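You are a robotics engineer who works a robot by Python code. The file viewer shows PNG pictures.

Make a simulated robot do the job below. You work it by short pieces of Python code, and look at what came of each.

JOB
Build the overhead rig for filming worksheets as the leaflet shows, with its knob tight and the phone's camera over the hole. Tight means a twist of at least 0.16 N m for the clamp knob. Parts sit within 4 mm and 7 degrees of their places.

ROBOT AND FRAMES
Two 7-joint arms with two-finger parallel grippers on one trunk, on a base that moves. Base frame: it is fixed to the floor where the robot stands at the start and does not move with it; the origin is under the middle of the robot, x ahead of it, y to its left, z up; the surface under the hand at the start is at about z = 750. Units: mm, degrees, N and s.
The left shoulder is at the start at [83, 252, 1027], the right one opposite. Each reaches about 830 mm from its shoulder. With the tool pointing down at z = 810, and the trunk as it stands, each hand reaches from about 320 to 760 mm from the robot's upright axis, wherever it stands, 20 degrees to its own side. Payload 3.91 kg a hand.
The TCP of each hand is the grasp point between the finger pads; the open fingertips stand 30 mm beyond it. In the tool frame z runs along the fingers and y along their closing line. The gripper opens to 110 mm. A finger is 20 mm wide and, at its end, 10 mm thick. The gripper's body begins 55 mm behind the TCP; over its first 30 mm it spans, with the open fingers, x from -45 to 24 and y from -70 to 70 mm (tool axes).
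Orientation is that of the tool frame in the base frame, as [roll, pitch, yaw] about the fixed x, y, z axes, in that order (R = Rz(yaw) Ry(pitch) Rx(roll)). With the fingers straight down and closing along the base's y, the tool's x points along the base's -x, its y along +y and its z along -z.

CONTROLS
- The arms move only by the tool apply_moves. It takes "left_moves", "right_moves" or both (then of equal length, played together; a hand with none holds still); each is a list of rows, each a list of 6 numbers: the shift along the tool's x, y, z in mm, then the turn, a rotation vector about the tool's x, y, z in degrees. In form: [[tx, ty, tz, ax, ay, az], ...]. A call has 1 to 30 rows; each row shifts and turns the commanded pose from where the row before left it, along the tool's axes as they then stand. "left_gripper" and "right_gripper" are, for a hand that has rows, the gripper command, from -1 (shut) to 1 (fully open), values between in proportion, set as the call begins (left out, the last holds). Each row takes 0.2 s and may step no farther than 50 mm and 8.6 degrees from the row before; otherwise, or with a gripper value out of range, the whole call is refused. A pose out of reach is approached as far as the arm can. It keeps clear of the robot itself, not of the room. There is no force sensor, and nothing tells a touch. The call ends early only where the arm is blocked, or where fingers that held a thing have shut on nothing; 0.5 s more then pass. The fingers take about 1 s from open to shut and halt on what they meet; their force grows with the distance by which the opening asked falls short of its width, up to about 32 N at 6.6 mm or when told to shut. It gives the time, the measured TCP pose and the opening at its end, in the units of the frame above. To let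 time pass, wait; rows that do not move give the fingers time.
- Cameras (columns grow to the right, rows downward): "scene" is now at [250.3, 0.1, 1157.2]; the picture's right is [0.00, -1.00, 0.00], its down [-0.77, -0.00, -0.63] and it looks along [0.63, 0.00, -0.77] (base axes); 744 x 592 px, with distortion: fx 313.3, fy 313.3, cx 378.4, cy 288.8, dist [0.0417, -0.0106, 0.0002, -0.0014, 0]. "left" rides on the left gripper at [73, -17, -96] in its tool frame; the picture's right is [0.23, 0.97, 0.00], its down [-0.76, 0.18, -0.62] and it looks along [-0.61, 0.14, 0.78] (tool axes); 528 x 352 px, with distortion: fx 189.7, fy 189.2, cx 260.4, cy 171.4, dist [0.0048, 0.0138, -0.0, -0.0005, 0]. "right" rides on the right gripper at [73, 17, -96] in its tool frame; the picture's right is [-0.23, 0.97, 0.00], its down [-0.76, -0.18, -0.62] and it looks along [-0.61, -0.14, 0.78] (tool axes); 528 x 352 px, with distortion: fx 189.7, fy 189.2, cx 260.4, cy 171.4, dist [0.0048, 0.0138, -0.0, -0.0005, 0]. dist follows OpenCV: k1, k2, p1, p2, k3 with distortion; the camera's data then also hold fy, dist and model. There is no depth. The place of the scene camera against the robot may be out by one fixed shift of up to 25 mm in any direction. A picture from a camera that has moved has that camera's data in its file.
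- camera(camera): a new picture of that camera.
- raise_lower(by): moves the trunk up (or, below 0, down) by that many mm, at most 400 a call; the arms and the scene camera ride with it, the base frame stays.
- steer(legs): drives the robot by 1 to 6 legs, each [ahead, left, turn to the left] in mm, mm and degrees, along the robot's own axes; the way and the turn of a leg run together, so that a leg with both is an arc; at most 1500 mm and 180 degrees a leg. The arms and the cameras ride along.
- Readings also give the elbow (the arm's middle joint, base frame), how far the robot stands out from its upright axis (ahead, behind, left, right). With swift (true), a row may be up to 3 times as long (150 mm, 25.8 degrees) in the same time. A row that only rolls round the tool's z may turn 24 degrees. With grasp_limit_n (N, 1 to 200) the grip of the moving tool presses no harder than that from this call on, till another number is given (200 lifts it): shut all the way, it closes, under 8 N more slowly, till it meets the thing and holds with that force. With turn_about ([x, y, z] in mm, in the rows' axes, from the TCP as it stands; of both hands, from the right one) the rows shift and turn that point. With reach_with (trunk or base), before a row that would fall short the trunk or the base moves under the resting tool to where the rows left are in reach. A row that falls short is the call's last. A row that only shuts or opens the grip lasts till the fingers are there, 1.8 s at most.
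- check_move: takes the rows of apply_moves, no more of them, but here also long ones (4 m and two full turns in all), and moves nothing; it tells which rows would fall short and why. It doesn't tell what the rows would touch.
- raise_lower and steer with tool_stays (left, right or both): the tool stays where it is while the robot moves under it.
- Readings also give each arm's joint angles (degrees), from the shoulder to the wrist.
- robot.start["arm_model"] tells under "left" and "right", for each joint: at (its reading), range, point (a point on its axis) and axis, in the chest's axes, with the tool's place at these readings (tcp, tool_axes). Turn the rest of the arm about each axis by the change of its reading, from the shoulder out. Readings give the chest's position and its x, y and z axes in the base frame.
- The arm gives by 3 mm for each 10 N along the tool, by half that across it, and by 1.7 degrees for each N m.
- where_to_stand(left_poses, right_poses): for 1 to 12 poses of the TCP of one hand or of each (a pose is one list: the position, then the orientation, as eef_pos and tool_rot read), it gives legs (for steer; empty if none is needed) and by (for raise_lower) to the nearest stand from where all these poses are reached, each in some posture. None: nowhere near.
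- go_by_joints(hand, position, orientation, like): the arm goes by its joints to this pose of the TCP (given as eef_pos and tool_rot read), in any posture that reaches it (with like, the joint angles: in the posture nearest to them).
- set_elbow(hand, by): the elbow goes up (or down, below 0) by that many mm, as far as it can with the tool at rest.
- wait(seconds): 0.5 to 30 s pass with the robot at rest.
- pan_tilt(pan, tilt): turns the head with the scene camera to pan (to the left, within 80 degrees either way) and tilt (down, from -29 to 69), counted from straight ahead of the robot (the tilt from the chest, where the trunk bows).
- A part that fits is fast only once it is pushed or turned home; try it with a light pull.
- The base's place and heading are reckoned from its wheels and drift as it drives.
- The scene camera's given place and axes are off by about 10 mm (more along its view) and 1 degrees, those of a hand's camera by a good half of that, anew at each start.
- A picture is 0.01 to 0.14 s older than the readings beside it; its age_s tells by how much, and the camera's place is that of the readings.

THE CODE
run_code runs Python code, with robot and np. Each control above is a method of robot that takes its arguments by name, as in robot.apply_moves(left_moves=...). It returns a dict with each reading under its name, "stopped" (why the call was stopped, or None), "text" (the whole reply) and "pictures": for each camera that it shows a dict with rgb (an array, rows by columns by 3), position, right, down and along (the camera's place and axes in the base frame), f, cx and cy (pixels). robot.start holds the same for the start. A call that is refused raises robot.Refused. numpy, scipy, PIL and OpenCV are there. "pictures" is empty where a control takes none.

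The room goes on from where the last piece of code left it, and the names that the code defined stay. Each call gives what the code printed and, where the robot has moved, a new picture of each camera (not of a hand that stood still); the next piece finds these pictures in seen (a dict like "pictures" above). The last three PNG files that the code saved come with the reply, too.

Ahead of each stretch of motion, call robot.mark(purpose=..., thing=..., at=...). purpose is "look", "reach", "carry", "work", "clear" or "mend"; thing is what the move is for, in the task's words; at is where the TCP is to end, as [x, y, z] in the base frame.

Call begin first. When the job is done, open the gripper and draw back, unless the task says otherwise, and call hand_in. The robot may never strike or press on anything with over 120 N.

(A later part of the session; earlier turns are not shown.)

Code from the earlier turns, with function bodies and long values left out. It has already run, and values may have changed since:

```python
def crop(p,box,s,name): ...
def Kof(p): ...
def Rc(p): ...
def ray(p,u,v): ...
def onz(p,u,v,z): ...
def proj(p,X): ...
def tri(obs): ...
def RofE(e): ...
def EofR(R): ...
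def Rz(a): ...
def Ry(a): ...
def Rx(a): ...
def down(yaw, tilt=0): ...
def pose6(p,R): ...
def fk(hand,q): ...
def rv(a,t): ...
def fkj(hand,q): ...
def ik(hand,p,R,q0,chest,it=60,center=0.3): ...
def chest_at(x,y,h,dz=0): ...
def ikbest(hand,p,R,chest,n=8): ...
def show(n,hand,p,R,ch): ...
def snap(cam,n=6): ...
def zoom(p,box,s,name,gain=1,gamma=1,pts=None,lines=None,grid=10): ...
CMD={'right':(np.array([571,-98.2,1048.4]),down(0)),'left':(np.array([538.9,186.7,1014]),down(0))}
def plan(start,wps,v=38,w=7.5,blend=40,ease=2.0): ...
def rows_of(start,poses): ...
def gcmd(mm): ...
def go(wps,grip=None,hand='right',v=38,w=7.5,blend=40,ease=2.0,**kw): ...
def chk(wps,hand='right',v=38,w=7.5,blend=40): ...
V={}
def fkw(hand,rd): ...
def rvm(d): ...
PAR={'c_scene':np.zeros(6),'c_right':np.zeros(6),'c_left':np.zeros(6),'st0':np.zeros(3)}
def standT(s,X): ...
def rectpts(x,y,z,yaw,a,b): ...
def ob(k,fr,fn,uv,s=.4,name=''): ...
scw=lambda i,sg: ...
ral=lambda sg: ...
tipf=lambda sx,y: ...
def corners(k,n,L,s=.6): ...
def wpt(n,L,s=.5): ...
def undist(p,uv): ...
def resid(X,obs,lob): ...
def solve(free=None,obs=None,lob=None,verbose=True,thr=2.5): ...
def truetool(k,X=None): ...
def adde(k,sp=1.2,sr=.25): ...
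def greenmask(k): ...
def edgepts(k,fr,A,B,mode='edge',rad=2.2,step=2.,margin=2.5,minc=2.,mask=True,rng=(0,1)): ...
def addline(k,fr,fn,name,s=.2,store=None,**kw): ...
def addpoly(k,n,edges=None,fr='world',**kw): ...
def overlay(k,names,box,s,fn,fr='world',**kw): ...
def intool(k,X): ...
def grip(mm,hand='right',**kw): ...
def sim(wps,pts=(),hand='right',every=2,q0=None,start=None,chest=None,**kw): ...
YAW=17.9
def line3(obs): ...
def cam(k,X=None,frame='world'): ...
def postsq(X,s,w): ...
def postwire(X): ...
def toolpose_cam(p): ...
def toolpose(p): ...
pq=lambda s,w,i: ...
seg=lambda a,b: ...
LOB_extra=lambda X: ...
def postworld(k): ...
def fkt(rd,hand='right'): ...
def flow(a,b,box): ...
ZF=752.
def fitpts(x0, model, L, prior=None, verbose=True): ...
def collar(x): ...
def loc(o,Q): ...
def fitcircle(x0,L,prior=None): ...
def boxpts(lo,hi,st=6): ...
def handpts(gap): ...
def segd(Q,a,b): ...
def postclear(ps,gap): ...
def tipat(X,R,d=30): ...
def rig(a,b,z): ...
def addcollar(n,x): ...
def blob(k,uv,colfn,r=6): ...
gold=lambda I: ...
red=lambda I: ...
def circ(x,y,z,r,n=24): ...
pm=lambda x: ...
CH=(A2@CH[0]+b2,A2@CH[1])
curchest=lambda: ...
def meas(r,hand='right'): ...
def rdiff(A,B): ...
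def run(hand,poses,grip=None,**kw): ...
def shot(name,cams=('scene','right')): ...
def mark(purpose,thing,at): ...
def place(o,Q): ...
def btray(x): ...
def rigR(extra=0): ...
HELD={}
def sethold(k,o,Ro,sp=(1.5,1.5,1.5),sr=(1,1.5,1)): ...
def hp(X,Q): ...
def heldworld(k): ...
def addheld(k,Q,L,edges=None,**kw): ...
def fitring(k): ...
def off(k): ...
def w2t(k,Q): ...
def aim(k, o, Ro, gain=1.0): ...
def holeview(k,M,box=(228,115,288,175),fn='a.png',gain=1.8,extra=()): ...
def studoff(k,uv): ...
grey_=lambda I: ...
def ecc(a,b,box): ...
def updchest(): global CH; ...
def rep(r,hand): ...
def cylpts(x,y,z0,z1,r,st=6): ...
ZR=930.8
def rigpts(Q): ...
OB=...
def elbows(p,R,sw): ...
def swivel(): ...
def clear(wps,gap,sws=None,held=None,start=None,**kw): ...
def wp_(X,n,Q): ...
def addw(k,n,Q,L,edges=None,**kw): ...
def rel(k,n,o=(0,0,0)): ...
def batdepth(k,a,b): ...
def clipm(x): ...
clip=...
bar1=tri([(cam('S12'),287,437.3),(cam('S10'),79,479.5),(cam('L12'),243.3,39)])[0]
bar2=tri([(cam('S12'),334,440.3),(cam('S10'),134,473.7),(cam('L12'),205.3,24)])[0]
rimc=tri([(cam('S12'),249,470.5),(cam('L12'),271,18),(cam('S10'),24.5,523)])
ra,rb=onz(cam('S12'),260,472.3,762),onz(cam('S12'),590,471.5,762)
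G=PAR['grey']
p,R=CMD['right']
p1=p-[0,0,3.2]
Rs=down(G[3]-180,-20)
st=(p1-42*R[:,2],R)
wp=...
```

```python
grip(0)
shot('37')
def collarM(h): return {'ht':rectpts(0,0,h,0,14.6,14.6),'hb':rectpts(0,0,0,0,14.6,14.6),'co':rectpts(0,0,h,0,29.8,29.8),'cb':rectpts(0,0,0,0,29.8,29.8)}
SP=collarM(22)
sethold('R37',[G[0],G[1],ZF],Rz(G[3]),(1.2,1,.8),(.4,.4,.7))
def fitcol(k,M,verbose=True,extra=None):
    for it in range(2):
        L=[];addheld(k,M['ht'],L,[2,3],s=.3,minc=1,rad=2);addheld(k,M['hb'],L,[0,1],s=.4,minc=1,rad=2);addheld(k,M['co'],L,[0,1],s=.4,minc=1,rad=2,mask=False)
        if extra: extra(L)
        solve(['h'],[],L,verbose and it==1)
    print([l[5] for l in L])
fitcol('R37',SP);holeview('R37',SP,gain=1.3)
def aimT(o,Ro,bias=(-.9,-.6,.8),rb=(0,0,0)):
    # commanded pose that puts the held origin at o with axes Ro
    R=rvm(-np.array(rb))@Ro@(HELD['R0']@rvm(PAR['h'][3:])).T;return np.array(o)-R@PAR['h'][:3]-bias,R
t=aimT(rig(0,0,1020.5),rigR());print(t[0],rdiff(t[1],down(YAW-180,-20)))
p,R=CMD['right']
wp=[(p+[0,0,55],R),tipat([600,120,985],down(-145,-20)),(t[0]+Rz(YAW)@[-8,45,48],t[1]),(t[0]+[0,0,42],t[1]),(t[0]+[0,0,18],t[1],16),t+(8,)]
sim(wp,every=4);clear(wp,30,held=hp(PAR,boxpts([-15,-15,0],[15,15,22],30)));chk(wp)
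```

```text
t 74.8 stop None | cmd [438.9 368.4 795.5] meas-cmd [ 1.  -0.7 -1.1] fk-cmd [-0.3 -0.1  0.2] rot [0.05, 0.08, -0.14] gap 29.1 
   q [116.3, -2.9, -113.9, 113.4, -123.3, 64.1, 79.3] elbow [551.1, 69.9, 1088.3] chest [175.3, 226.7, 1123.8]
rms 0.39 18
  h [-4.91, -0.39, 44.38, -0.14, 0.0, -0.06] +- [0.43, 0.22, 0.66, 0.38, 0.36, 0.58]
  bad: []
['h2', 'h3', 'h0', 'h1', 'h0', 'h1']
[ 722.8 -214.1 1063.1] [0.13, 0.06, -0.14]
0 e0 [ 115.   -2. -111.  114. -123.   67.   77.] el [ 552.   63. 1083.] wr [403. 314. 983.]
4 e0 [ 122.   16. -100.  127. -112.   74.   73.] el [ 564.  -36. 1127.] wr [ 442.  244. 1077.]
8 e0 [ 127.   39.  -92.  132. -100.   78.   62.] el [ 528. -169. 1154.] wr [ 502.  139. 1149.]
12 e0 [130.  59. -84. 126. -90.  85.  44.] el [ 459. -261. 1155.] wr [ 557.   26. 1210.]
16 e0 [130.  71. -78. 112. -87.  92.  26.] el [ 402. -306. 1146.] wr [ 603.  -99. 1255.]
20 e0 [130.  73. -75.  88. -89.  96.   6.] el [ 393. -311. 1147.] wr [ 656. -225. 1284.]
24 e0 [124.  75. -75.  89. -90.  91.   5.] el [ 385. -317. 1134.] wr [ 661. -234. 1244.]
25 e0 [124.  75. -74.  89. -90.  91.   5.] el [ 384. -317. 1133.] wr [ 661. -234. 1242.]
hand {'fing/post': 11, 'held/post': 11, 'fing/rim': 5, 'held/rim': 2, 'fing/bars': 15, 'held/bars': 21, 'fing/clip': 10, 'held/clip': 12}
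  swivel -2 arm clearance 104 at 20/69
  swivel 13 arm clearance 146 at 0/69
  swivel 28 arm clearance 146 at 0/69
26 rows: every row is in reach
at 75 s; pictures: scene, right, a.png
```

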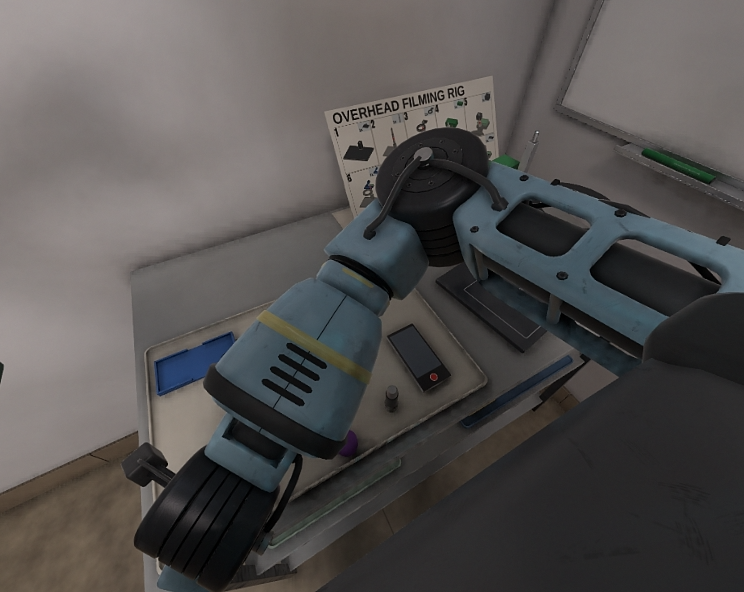

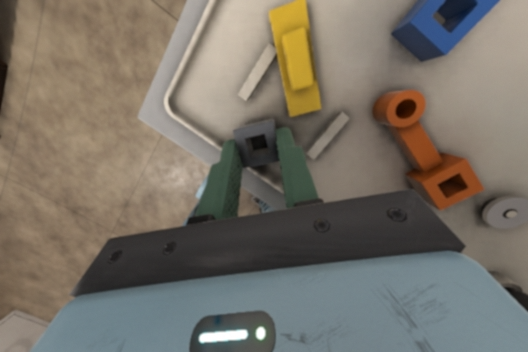

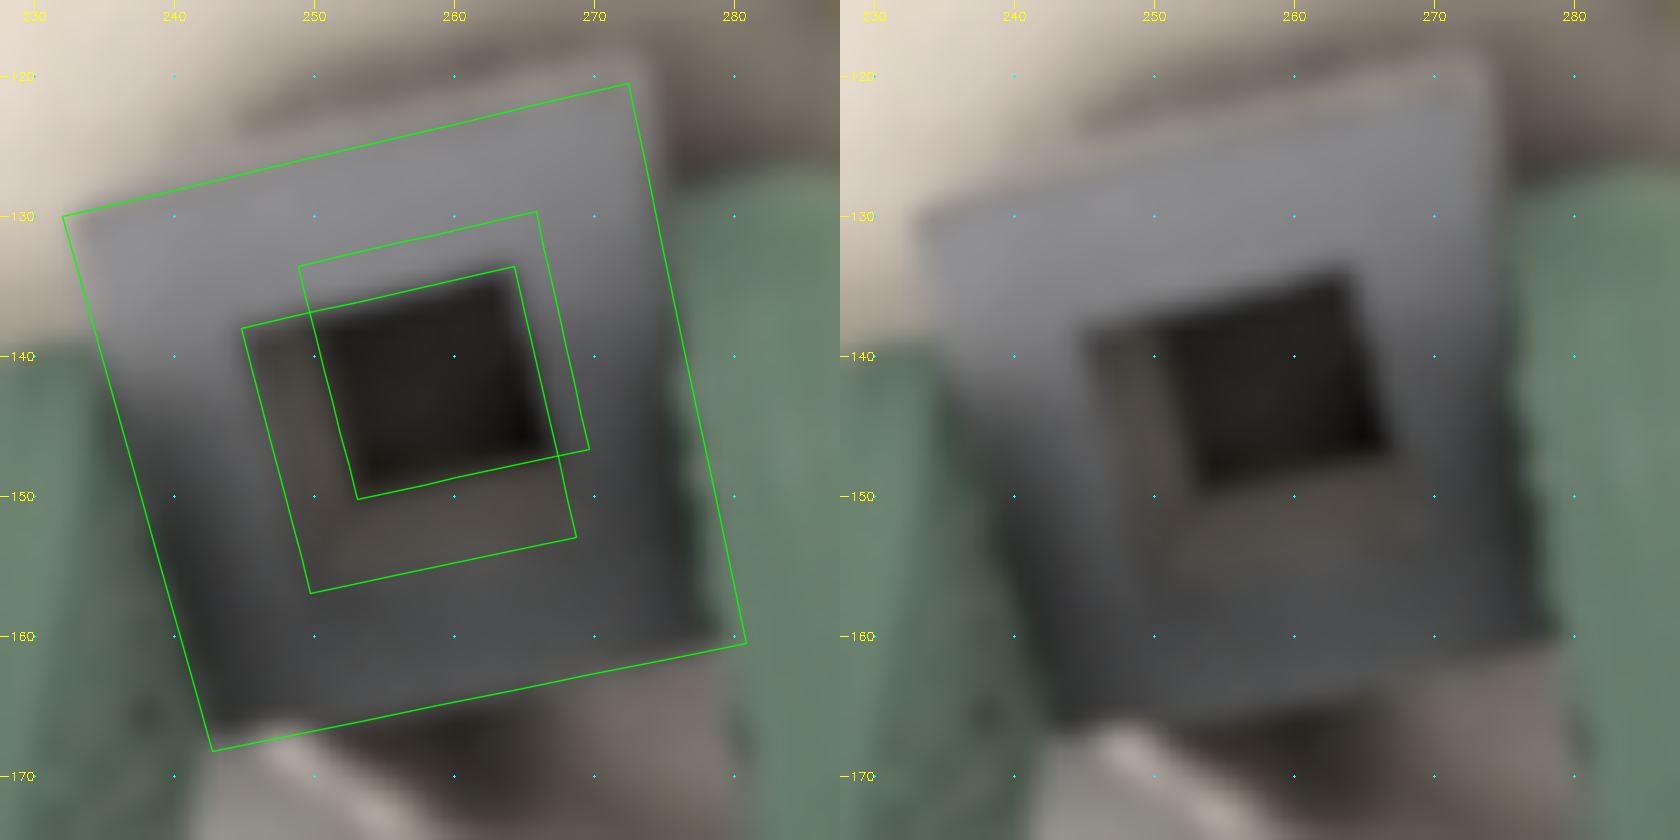

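```python
mark('carry','spacer',t[0]-[0,0,65])
go(wp,v=42);print('swivel',swivel())
shot('38');V['R38']['e']='e_R16';off('R38');holeview('R38',SP,gain=1.4)
```

```text
t 80.1 stop None | cmd [ 722.8 -214.1 1063.1] meas-cmd [ 0.8 -0.6  0.8] fk-cmd [-0.5 -0.5  1. ] rot [-0.28, 0.1, 0.26] gap 29.0 
   q [145.4, 75.5, -101.0, 89.4, -85.0, 85.2, 4.1] elbow [371.6, -317.2, 1160.3] chest [175.1, 228.0, 1125.0]
swivel -6.494126393341203
held origin in rig [0.27, -0.17, 1020.05] rot [-0.28, 0.25, 0.21]
at 80 s; pictures: scene, right, a.png
```

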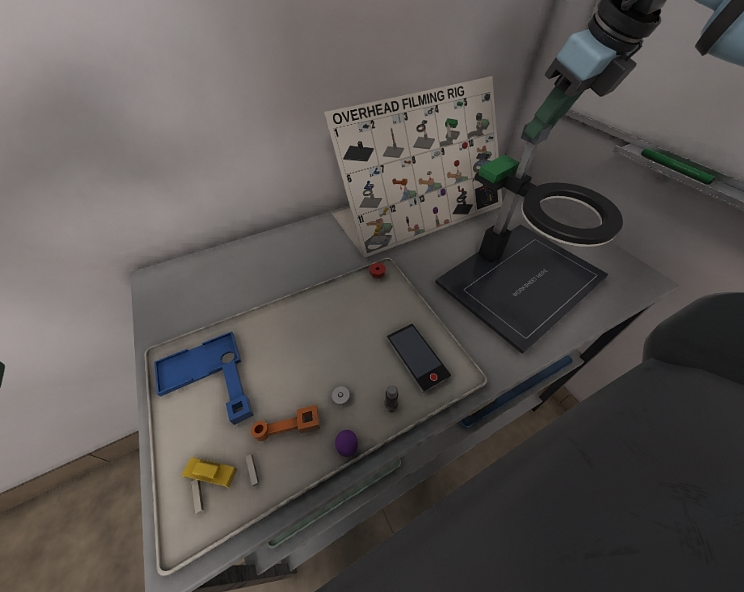

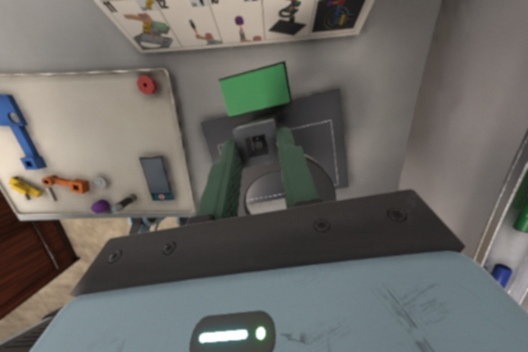

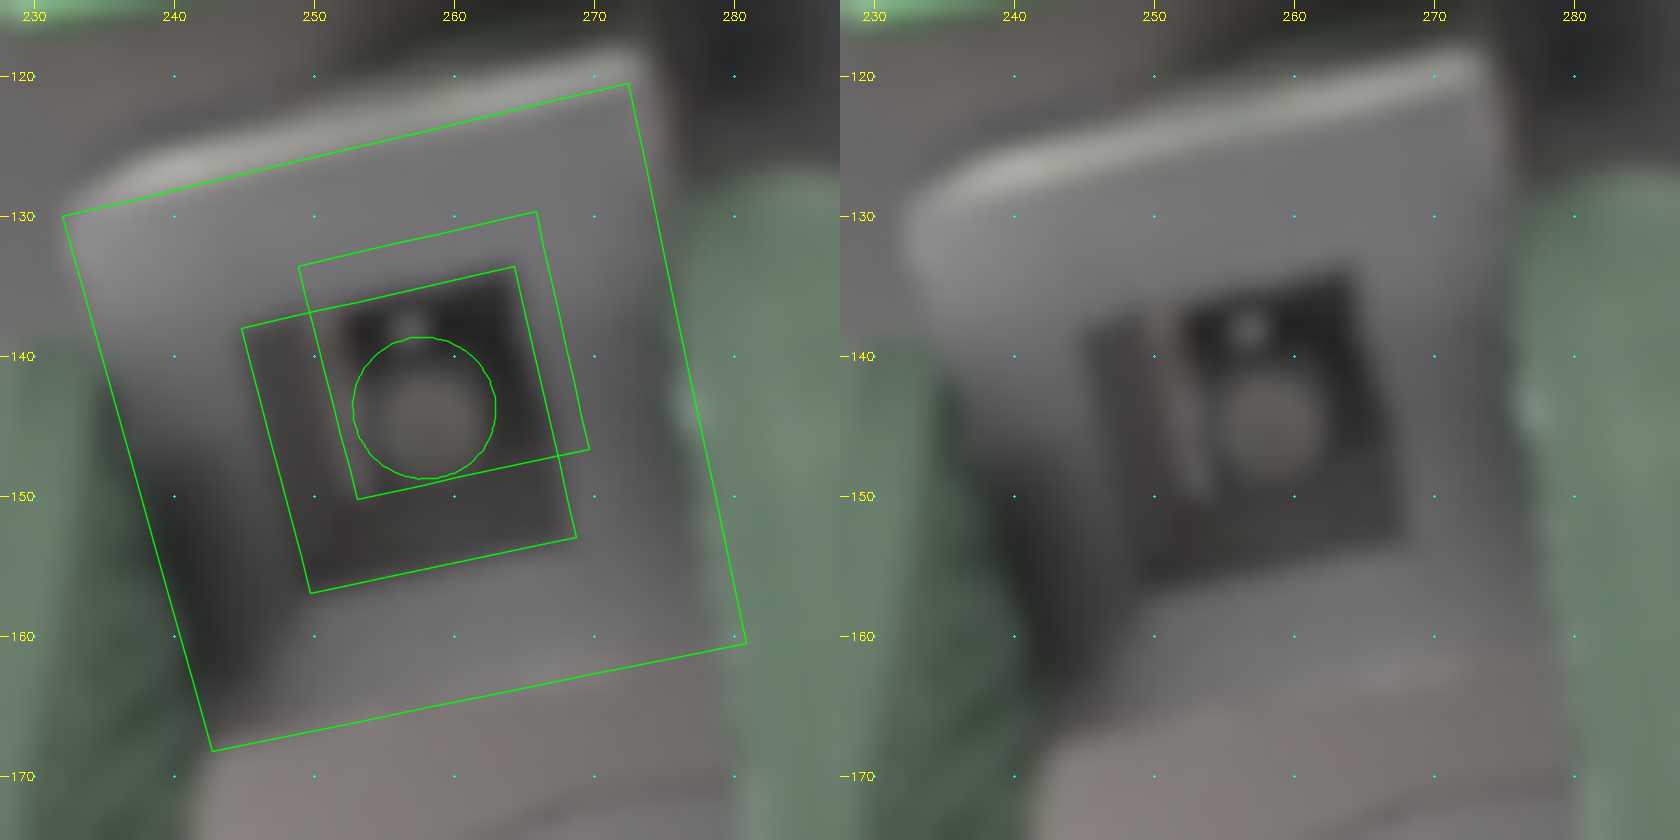

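```python
d=studoff('R38',(258.2,145.0))
p,R=CMD['right'];dd=Rz(YAW)@[d[0],d[1],0]
run('right',[(p+dd+[0,0,-z],R) for z in(0.5,1.5,3,5,7)])
shot('39');V['R39']['e']='e_R16';off('R39');holeview('R39',SP,gain=1.4);print(flow('R38','R39',(240,118,272,131)))
```

```text
stud rel. to hole (rig axes) [-1.33, 0.1, 13.65] stud [ 730.8 -211.4 1033.7]
t 81.4 stop None | cmd [ 721.5 -214.4 1056.1] meas-cmd [-0.  -1.   0.9] fk-cmd [-0.6 -0.5  0.9] rot [-0.28, 0.1, 0.26] gap 29.0 
   q [144.7, 76.1, -101.1, 90.2, -85.3, 84.4, 4.3] elbow [369.8, -317.5, 1157.8] chest [175.0, 228.0, 1125.0]
held origin in rig [-1.47, -0.08, 1013.04] rot [-0.3, 0.29, 0.21]
(0.0, -0.17, 0.99)
at 81 s; pictures: scene, right, a.png
```

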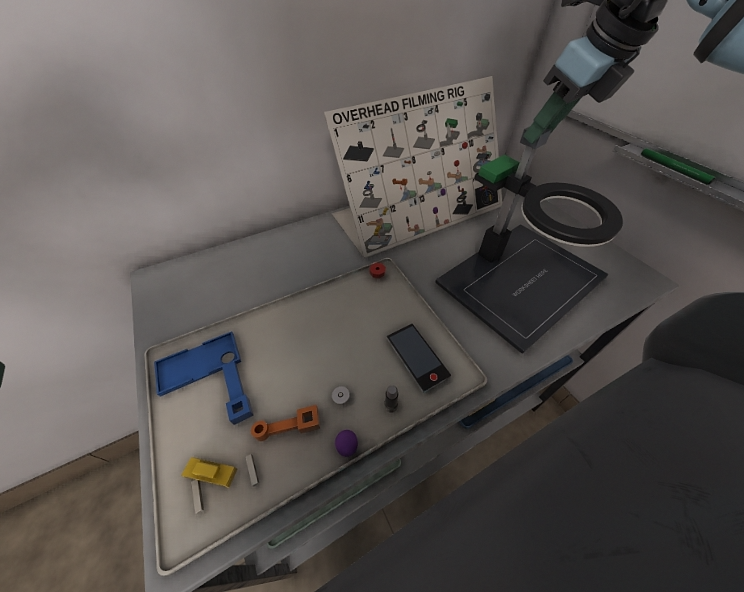

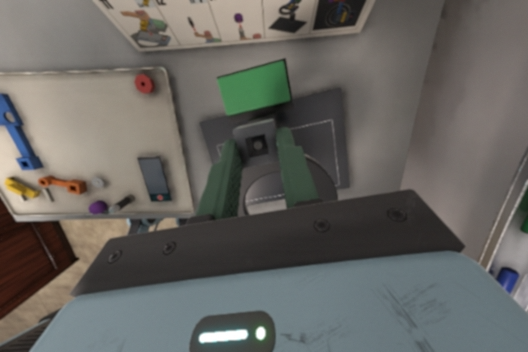

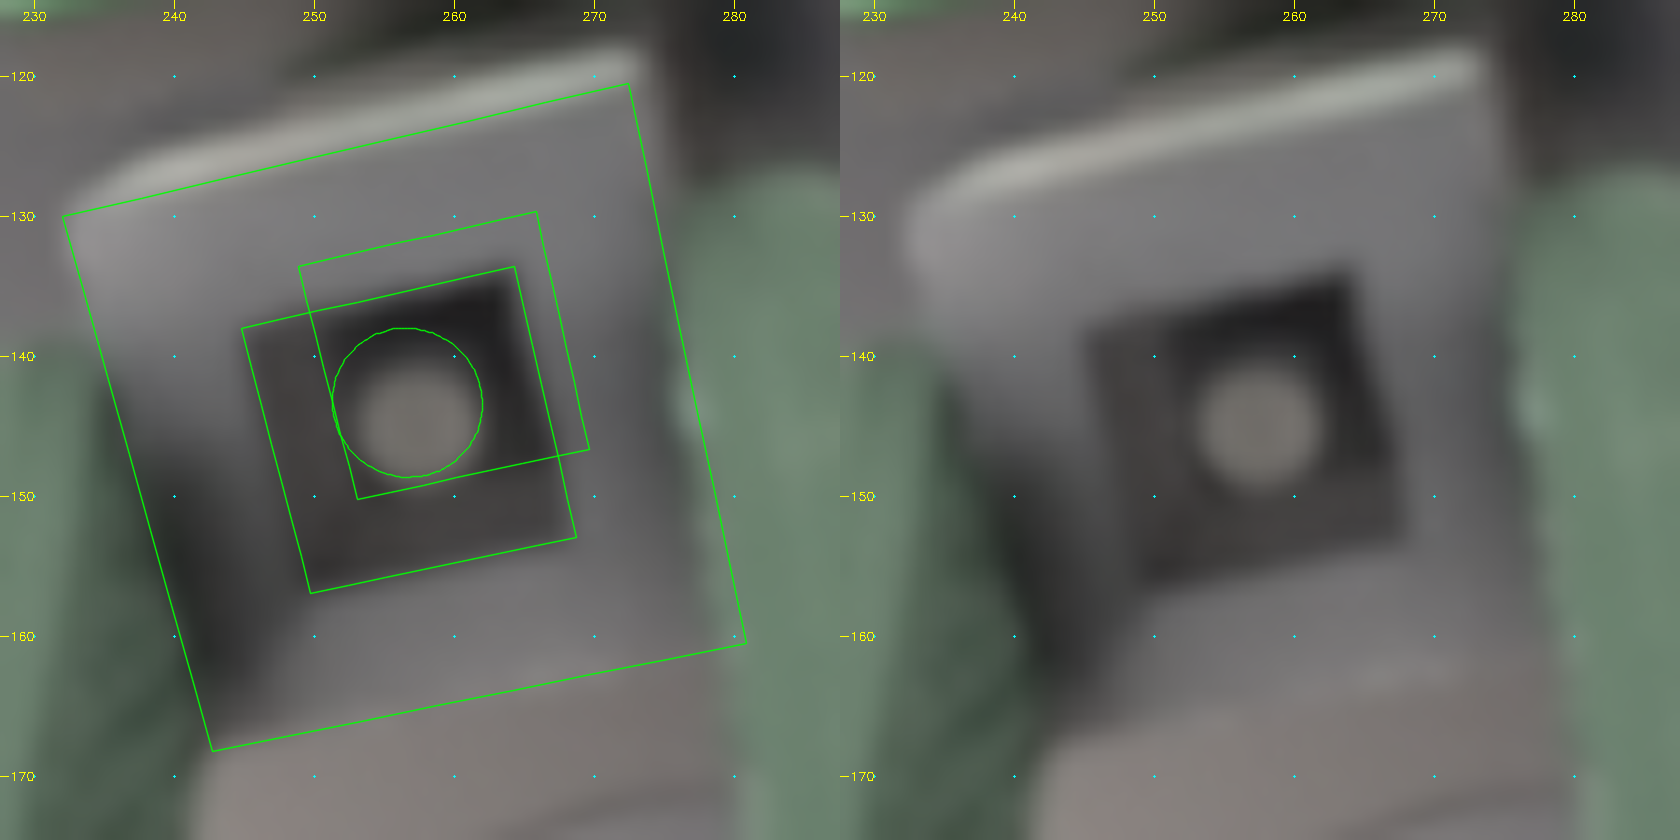

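```python
d=studoff('R39',(257.4,145.0))
p,R=CMD['right']
go([(p+[0,0,-18],R,8),(p+[0.2,0.1,-50],R),(p+[0.2,0.1,-61.5],R,4)],v=14,blend=2)
shot('40');V['R40']['e']='e_R16';off('R40');print(flow('R38','R40',(250,115,275,126)),'ring',ecc('S38','S40',(540,200,630,248)))
zoom(V['R40'],(200,90,320,200),8,'a.png',gain=1.4,gamma=.8);
```

```text
stud rel. to hole (rig axes) [0.12, -0.22, 20.66] stud [ 730.6 -211.7 1033.7]
t 83.5 stop None | cmd [ 721.7 -214.3  994.6] meas-cmd [-0.7  1.2  3.9] fk-cmd [-1.2  0.3  4. ] rot [-0.25, -0.31, 0.12] gap 29.0 
   q [138.1, 78.5, -102.5, 93.5, -87.6, 76.2, 5.1] elbow [361.1, -326.2, 1138.2] chest [174.9, 226.9, 1125.2]
held origin in rig [-1.08, 0.91, 953.8] rot [-0.33, -0.17, 0.1]
(0.67, 0.17, 0.92) ring (0.04, -1.12, 0.969)
at 84 s; pictures: scene, right, a.png
```

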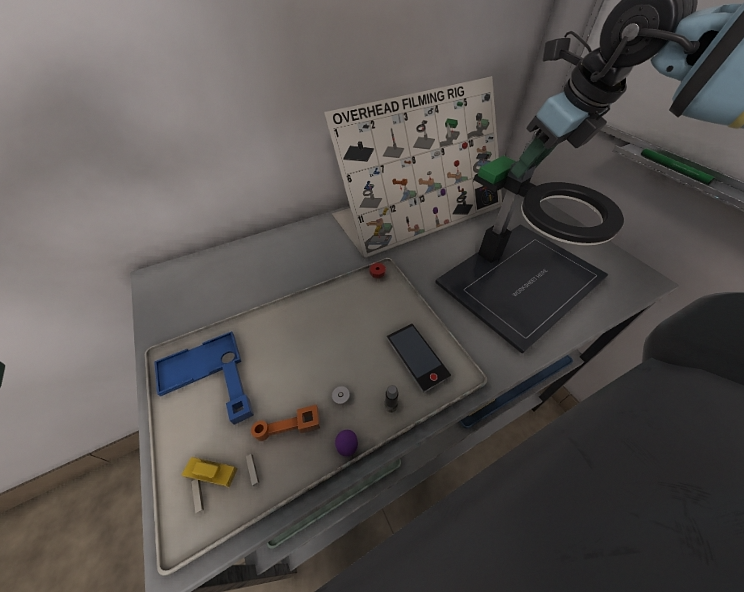

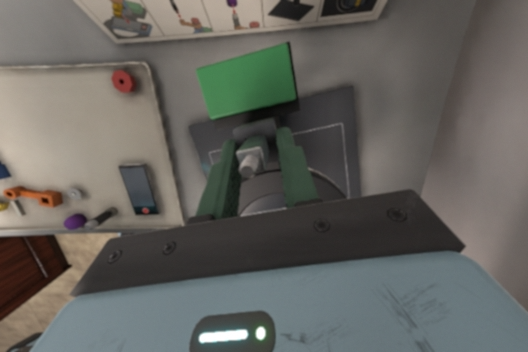

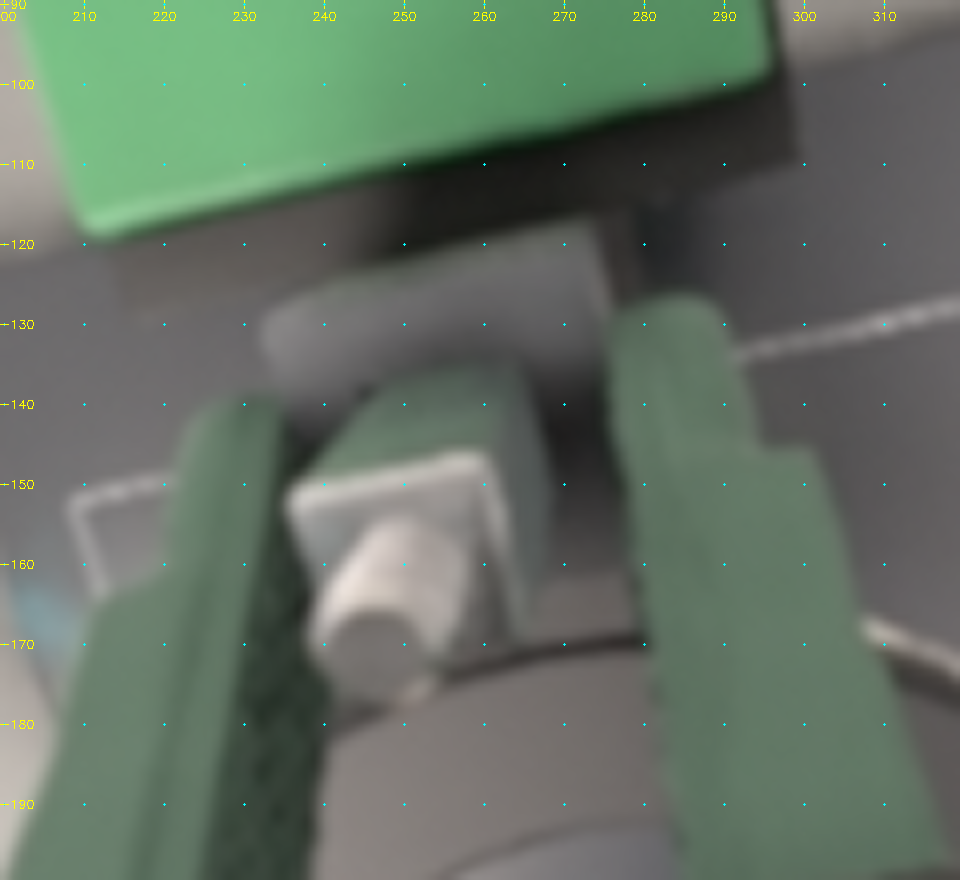

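```python
OB['stack']=rigpts(boxpts([-15,-15,954],[15,15,977],3))
POST=np.array([730.9,-211.4]);PAR['post'][:2]=POST
Bc=PAR['blue'];Rc_=down(Bc[3],-22)
p,R=CMD['right'];p1=p+[0,0,2.8]
wp=[tipat(rig(-40,0,1020),down(-158,-20)),tipat([625,-70,1000],down(-118,-20)),tipat([580,310,850],down(0,-22)),tipat([Bc[0],Bc[1],805],Rc_),tipat([Bc[0],Bc[1]+.6,759],Rc_)+(18,)]
ps=[(p1,R)]*2+plan((p1,R),wp,v=45,w=8.3);print(len(ps))
sim(wp,every=3,v=45,w=8.3);clear(wp,44);chk(wp)
```

```text
28
0 e0 [134.  79. -97.  94. -88.  78.   4.] el [ 362. -327. 1136.] wr [ 654. -237. 1182.]
3 e0 [129.  84. -83. 105. -82.  86.  -6.] el [ 340. -336. 1131.] wr [ 608. -211. 1219.]
6 e0 [122.  80. -78. 116. -77.  85. -16.] el [ 362. -327. 1127.] wr [ 593. -138. 1205.]
9 e0 [117.  69. -77. 116. -75.  83. -30.] el [ 418. -297. 1118.] wr [ 612.  -63. 1175.]
12 e0 [114.  55. -80. 112. -74.  83. -46.] el [ 480. -242. 1104.] wr [ 635.   23. 1142.]
15 e0 [113.  38. -84. 103. -74.  85. -64.] el [ 531. -163. 1093.] wr [ 653.  120. 1110.]
18 e0 [113.  21. -89.  89. -73.  87. -86.] el [ 560.  -64. 1087.] wr [ 663.  227. 1078.]
21 e0 [ 111.   -0.  -95.   66.  -74.   90. -111.] el [ 551.   57. 1069.] wr [ 658.  343. 1024.]
24 e0 [ 106.   -6.  -98.   57.  -77.   87. -118.] el [ 537.   85. 1038.] wr [655. 362. 967.]
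25 e0 [ 105.   -6.  -98.   57.  -78.   87. -118.] el [ 536.   86. 1035.] wr [655. 362. 963.]
hand {'fing/post': 15, 'body/post': 23, 'fing/ring': 13, 'fing/bat': 22, 'fing/stack': 7}
  swivel -17 arm clearance 44 at 42/68
  swivel -2 arm clearance 89 at 0/68
  swivel 13 arm clearance 89 at 0/68
29 rows: every row is in reach
at 84 s; pictures: scene
```

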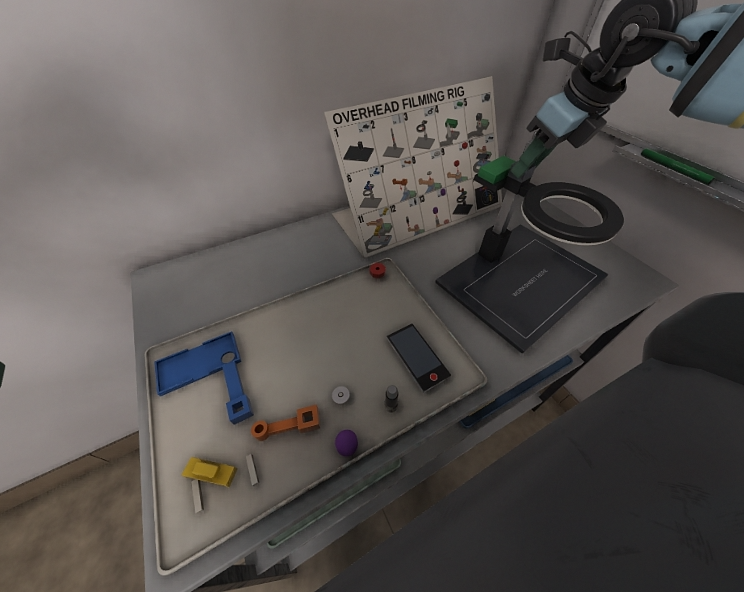

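```python
def release(thing,gap,wps,**kw):
    mark('clear',thing,wps[-1][0]);return run('right',[CMD['right']]+plan(CMD['right'],wps,**kw),grip=gap)
release('spacer',44,wp[:1],v=35)
mark('reach','phone cradle',wp[-1][0])
go(wp[1:],v=45,w=8.3);print('swivel',swivel())
shot('41')
overlay('R41',['blue_o','blue_i','orange_o','orange_i',clipm(clip)[:4],clipm(clip)[4:8]],(80,0,420,220),5,'a.png',gain=1.3,gamma=.8);
```

```text
t 85.2 stop None | cmd [ 683.3 -227.5 1048.2] meas-cmd [-0.8  0.8 -0.1] fk-cmd [-1.   0.8  1. ] rot [-0.21, 0.02, -0.32] gap 43.8 
   q [142.7, 83.4, -97.1, 97.4, -85.4, 86.3, 0.7] elbow [338.3, -335.6, 1137.8] chest [175.9, 227.7, 1125.2]
t 90.7 stop None | cmd [584.6 352.2 786.8] meas-cmd [-0.6 -0.1  0.8] fk-cmd [-2.6 -0.1 -1.5] rot [0.0, 0.0, 0.04] gap 43.8 
   q [107.6, -6.4, -103.4, 56.5, -72.5, 84.1, -119.0] elbow [536.4, 92.7, 1047.7] chest [174.7, 227.7, 1125.2]
swivel 5.655983243922914
at 91 s; pictures: scene, right, a.png
```

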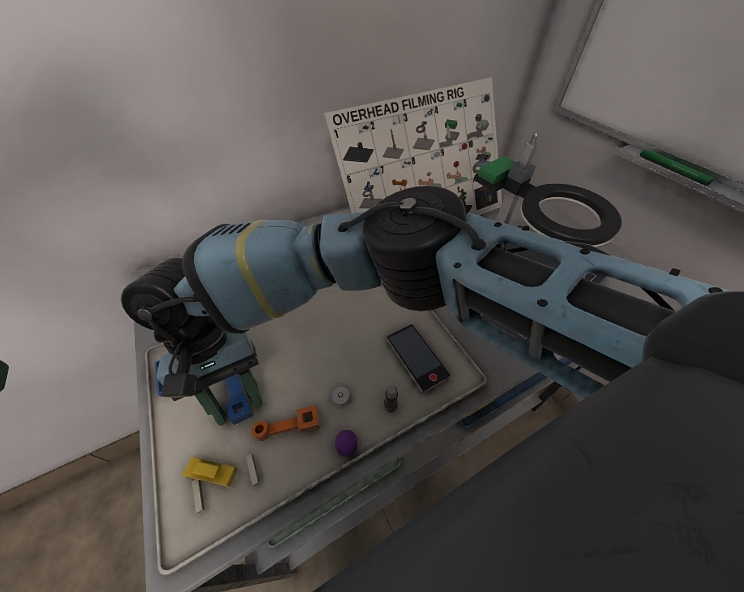

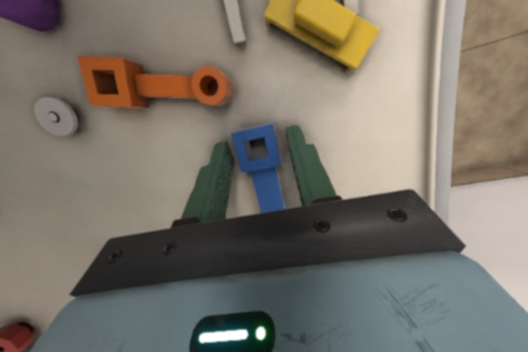

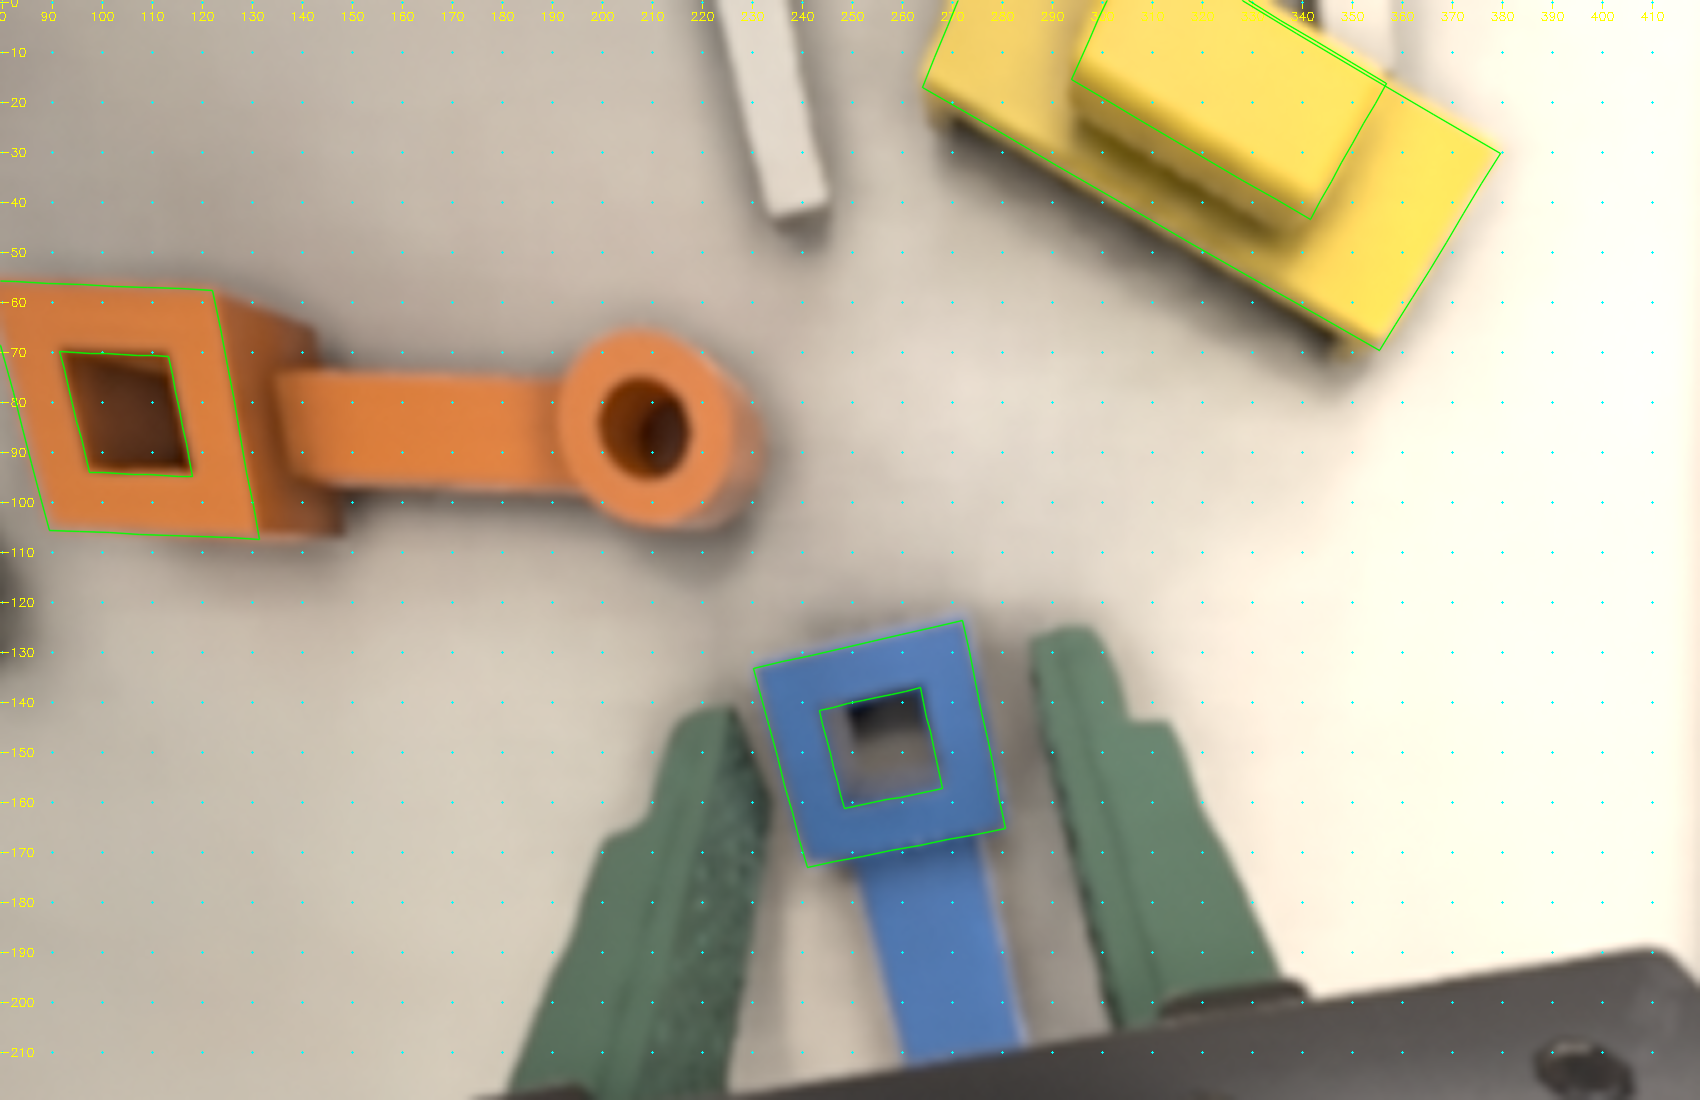

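```python
grip(0)
shot('42')
CO=collarM(20)
sethold('R42',[Bc[0],Bc[1],ZF],Rz(Bc[3]+180),(1.2,1,.8),(.4,.4,.7))
fitcol('R42',CO);holeview('R42',CO,gain=1.3)
CRP=np.vstack([boxpts([-153,-108,0],[-88,19,9],4),boxpts([-88,-10,0],[-15,10,11],4),boxpts([-15,-15,0],[15,15,20],30)])
t=aimT(rig(0,0,1020.8),rigR(),bias=(-.7,-.5,.5));print(t[0],rdiff(t[1],down(YAW-180,-22)))
p,R=CMD['right']
wp=[(p+[0,0,55],R),tipat([600,250,900],down(-45,-22)),tipat([665,40,1040],down(-125,-22)),(t[0]+Rz(YAW)@[0,40,48],Rz(5)@t[1]),(t[0]+[0,0,42],t[1]),(t[0]+[0,0,22],t[1],16)]
sim(wp,[hp(PAR,[-153,19,0]),hp(PAR,[-153,-108,0])],every=3,v=42,w=8);clear(wp,30,held=hp(PAR,CRP));chk(wp,v=42,w=8)
```

```text
t 91.5 stop None | cmd [584.6 352.2 786.8] meas-cmd [-0.6 -0.   0.7] fk-cmd [-2.4 -0.2 -1.7] rot [0.0, 0.0, 0.04] gap 29.1 
   q [107.6, -6.4, -103.4, 56.5, -72.6, 84.1, -119.0] elbow [536.4, 92.7, 1047.7] chest [174.7, 227.7, 1125.1]
rms 0.36 18
  h [-3.85, -0.3, 35.77, 0.07, 0.01, 0.08] +- [0.44, 0.21, 0.66, 0.37, 0.37, 0.58]
  bad: []
['h2', 'h3', 'h0', 'h1', 'h0', 'h1']
[ 722.3 -214.2 1054.9] [-0.05, -0.12, -0.01]
0 e0 [ 108.   -6. -102.   57.  -73.   85. -118.] el [ 539.   87. 1052.] wr [655. 362. 973.] [729. 352. 763.] [712. 478. 763.]
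3 e0 [114.   6. -96.  74. -70.  85. -98.] el [ 560.   19. 1088.] wr [ 662.  307. 1045.] [730. 278. 834.] [750. 403. 834.]
6 e0 [117.  20. -94.  88. -70.  79. -74.] el [ 561.  -60. 1108.] wr [ 662.  231. 1083.] [713. 176. 873.] [781. 283. 873.]
9 e0 [120.  33. -91.  99. -72.  75. -52.] el [ 544. -134. 1125.] wr [ 655.  154. 1123.] [679.  84. 913.] [784. 155. 912.]
12 e0 [123.  45. -88. 107. -74.  75. -31.] el [ 512. -198. 1139.] wr [ 643.   81. 1164.] [637.   7. 954.] [762.  30. 954.]
15 e0 [126.  55. -84. 111. -77.  78. -11.] el [ 477. -243. 1149.] wr [ 629.   19. 1206.] [593. -46. 995.] [717. -75. 995.]
18 e0 [129.  63. -80. 111. -80.  84.   5.] el [ 441. -277. 1155.] wr [ 620.  -42. 1245.] [ 561.  -88. 1035.] [ 663. -164. 1034.]
21 e0 [129.  72. -77. 103. -84.  90.   6.] el [ 400. -307. 1148.] wr [ 633. -143. 1267.] [ 563. -168. 1056.] [ 634. -273. 1056.]
24 e0 [128.  75. -75.  89. -90.  92.   4.] el [ 384. -316. 1143.] wr [ 654. -235. 1268.] [ 580. -239. 1058.] [ 619. -360. 1058.]
26 e0 [125.  76. -74.  90. -90.  90.   5.] el [ 380. -319. 1138.] wr [ 654. -236. 1253.] [ 580. -240. 1042.] [ 619. -361. 1042.]
hand {'fing/post': 17, 'held/post': 14}
  swivel -9 arm clearance 82 at 25/72
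  swivel 6 arm clearance 133 at 22/72
  swivel 21 arm clearance 162 at 71/72
27 rows: every row is in reach
at 92 s; pictures: scene, right, a.png
```

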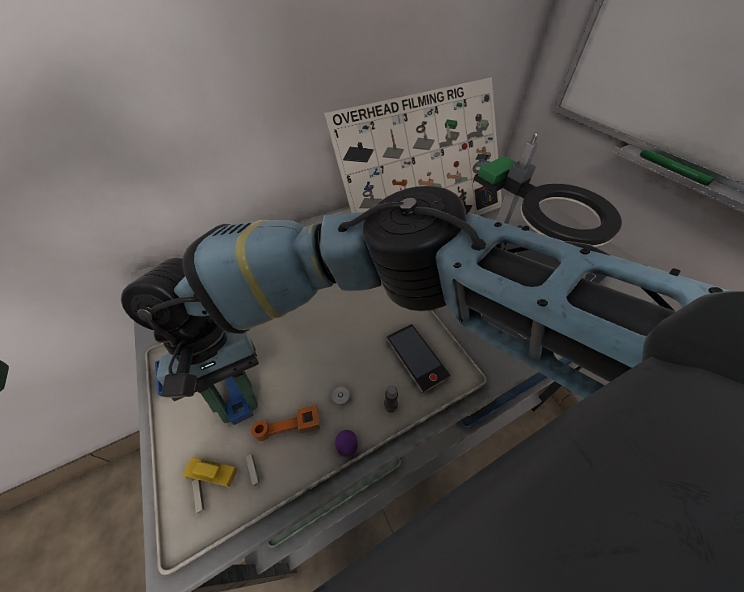

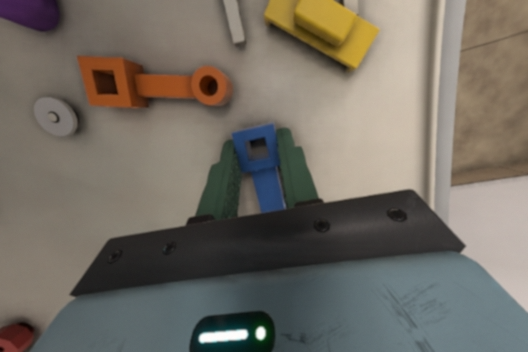

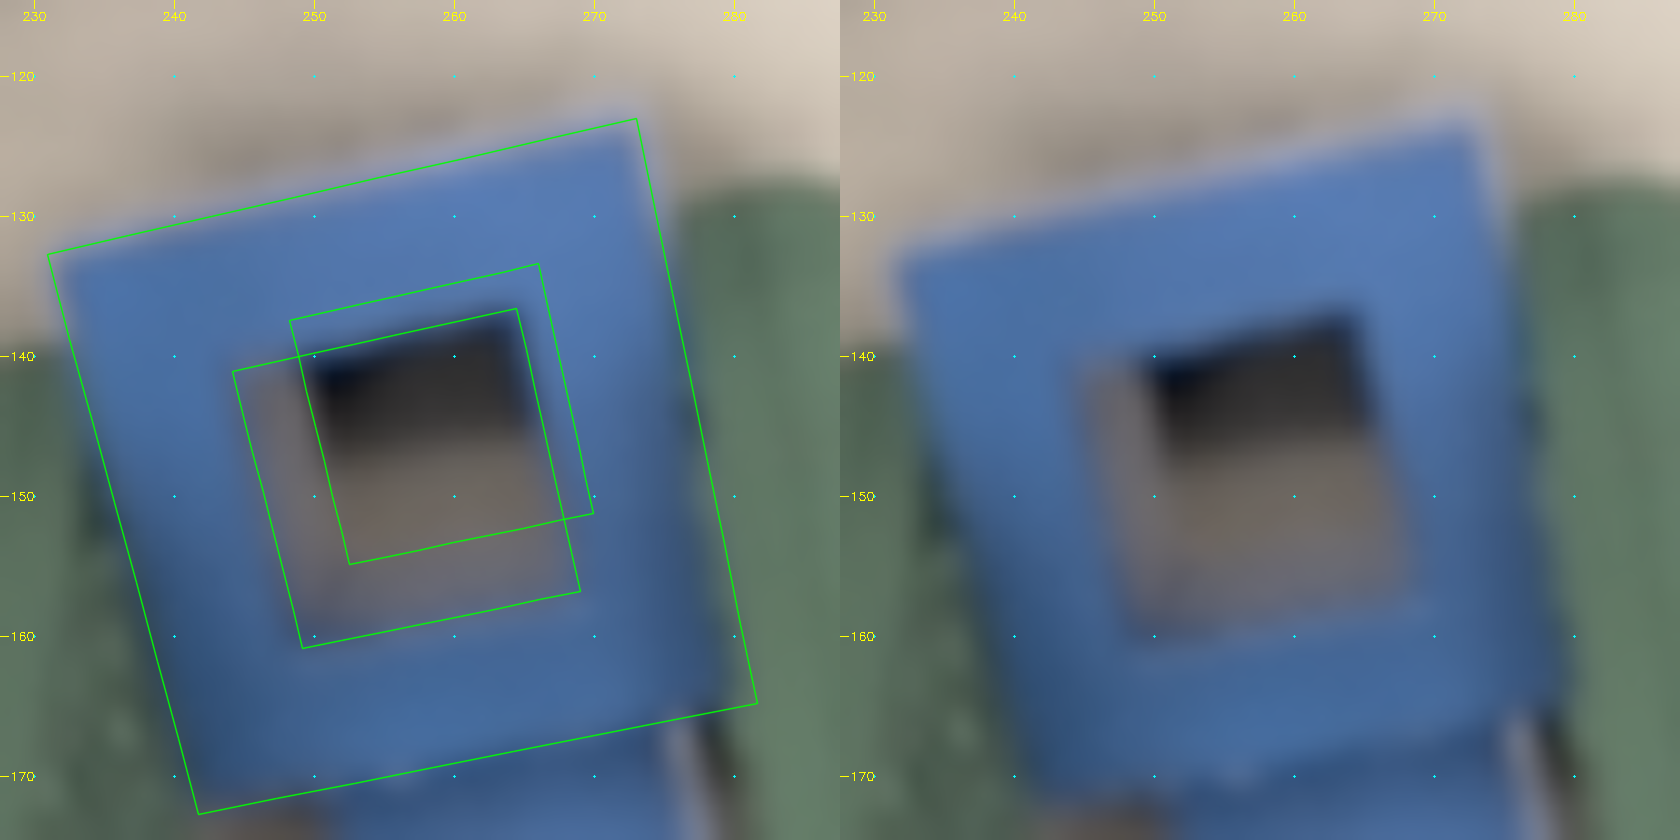

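```python
mark('carry','phone cradle',t[0]-[0,0,44])
go(wp,v=42,w=8);print('swivel',swivel())
shot('43');V['R43']['e']='e_R16';off('R43');print(flow('R42','R43',(240,118,272,131)),flow('R42','R43',(250,180,290,205)))
holeview('R43',CO,gain=1.4)
CRo=rectpts(-120.5,-44.5,9,0,65,127)
overlay('S43',[hp(PAR,CRo)],(500,60,744,200),6,'b.png',fr='right',gain=1.5);
```

```text
t 97.2 stop None | cmd [ 722.3 -214.2 1076.9] meas-cmd [ 0.3 -0.1 -1. ] fk-cmd [0.1 0.1 0.4] rot [-0.13, 0.07, -0.01] gap 29.1 
   q [147.0, 76.0, -100.8, 90.1, -85.1, 84.8, 4.4] elbow [369.6, -321.5, 1160.3] chest [176.0, 228.5, 1124.6]
swivel -8.392792194052456
held origin in rig [0.36, 0.36, 1041.78] rot [-0.19, 0.21, 0.01]
(-8.0, -8.0, 0.47) (1.67, 5.17, 0.7)
at 97 s; pictures: scene, right, a.png, b.png
```

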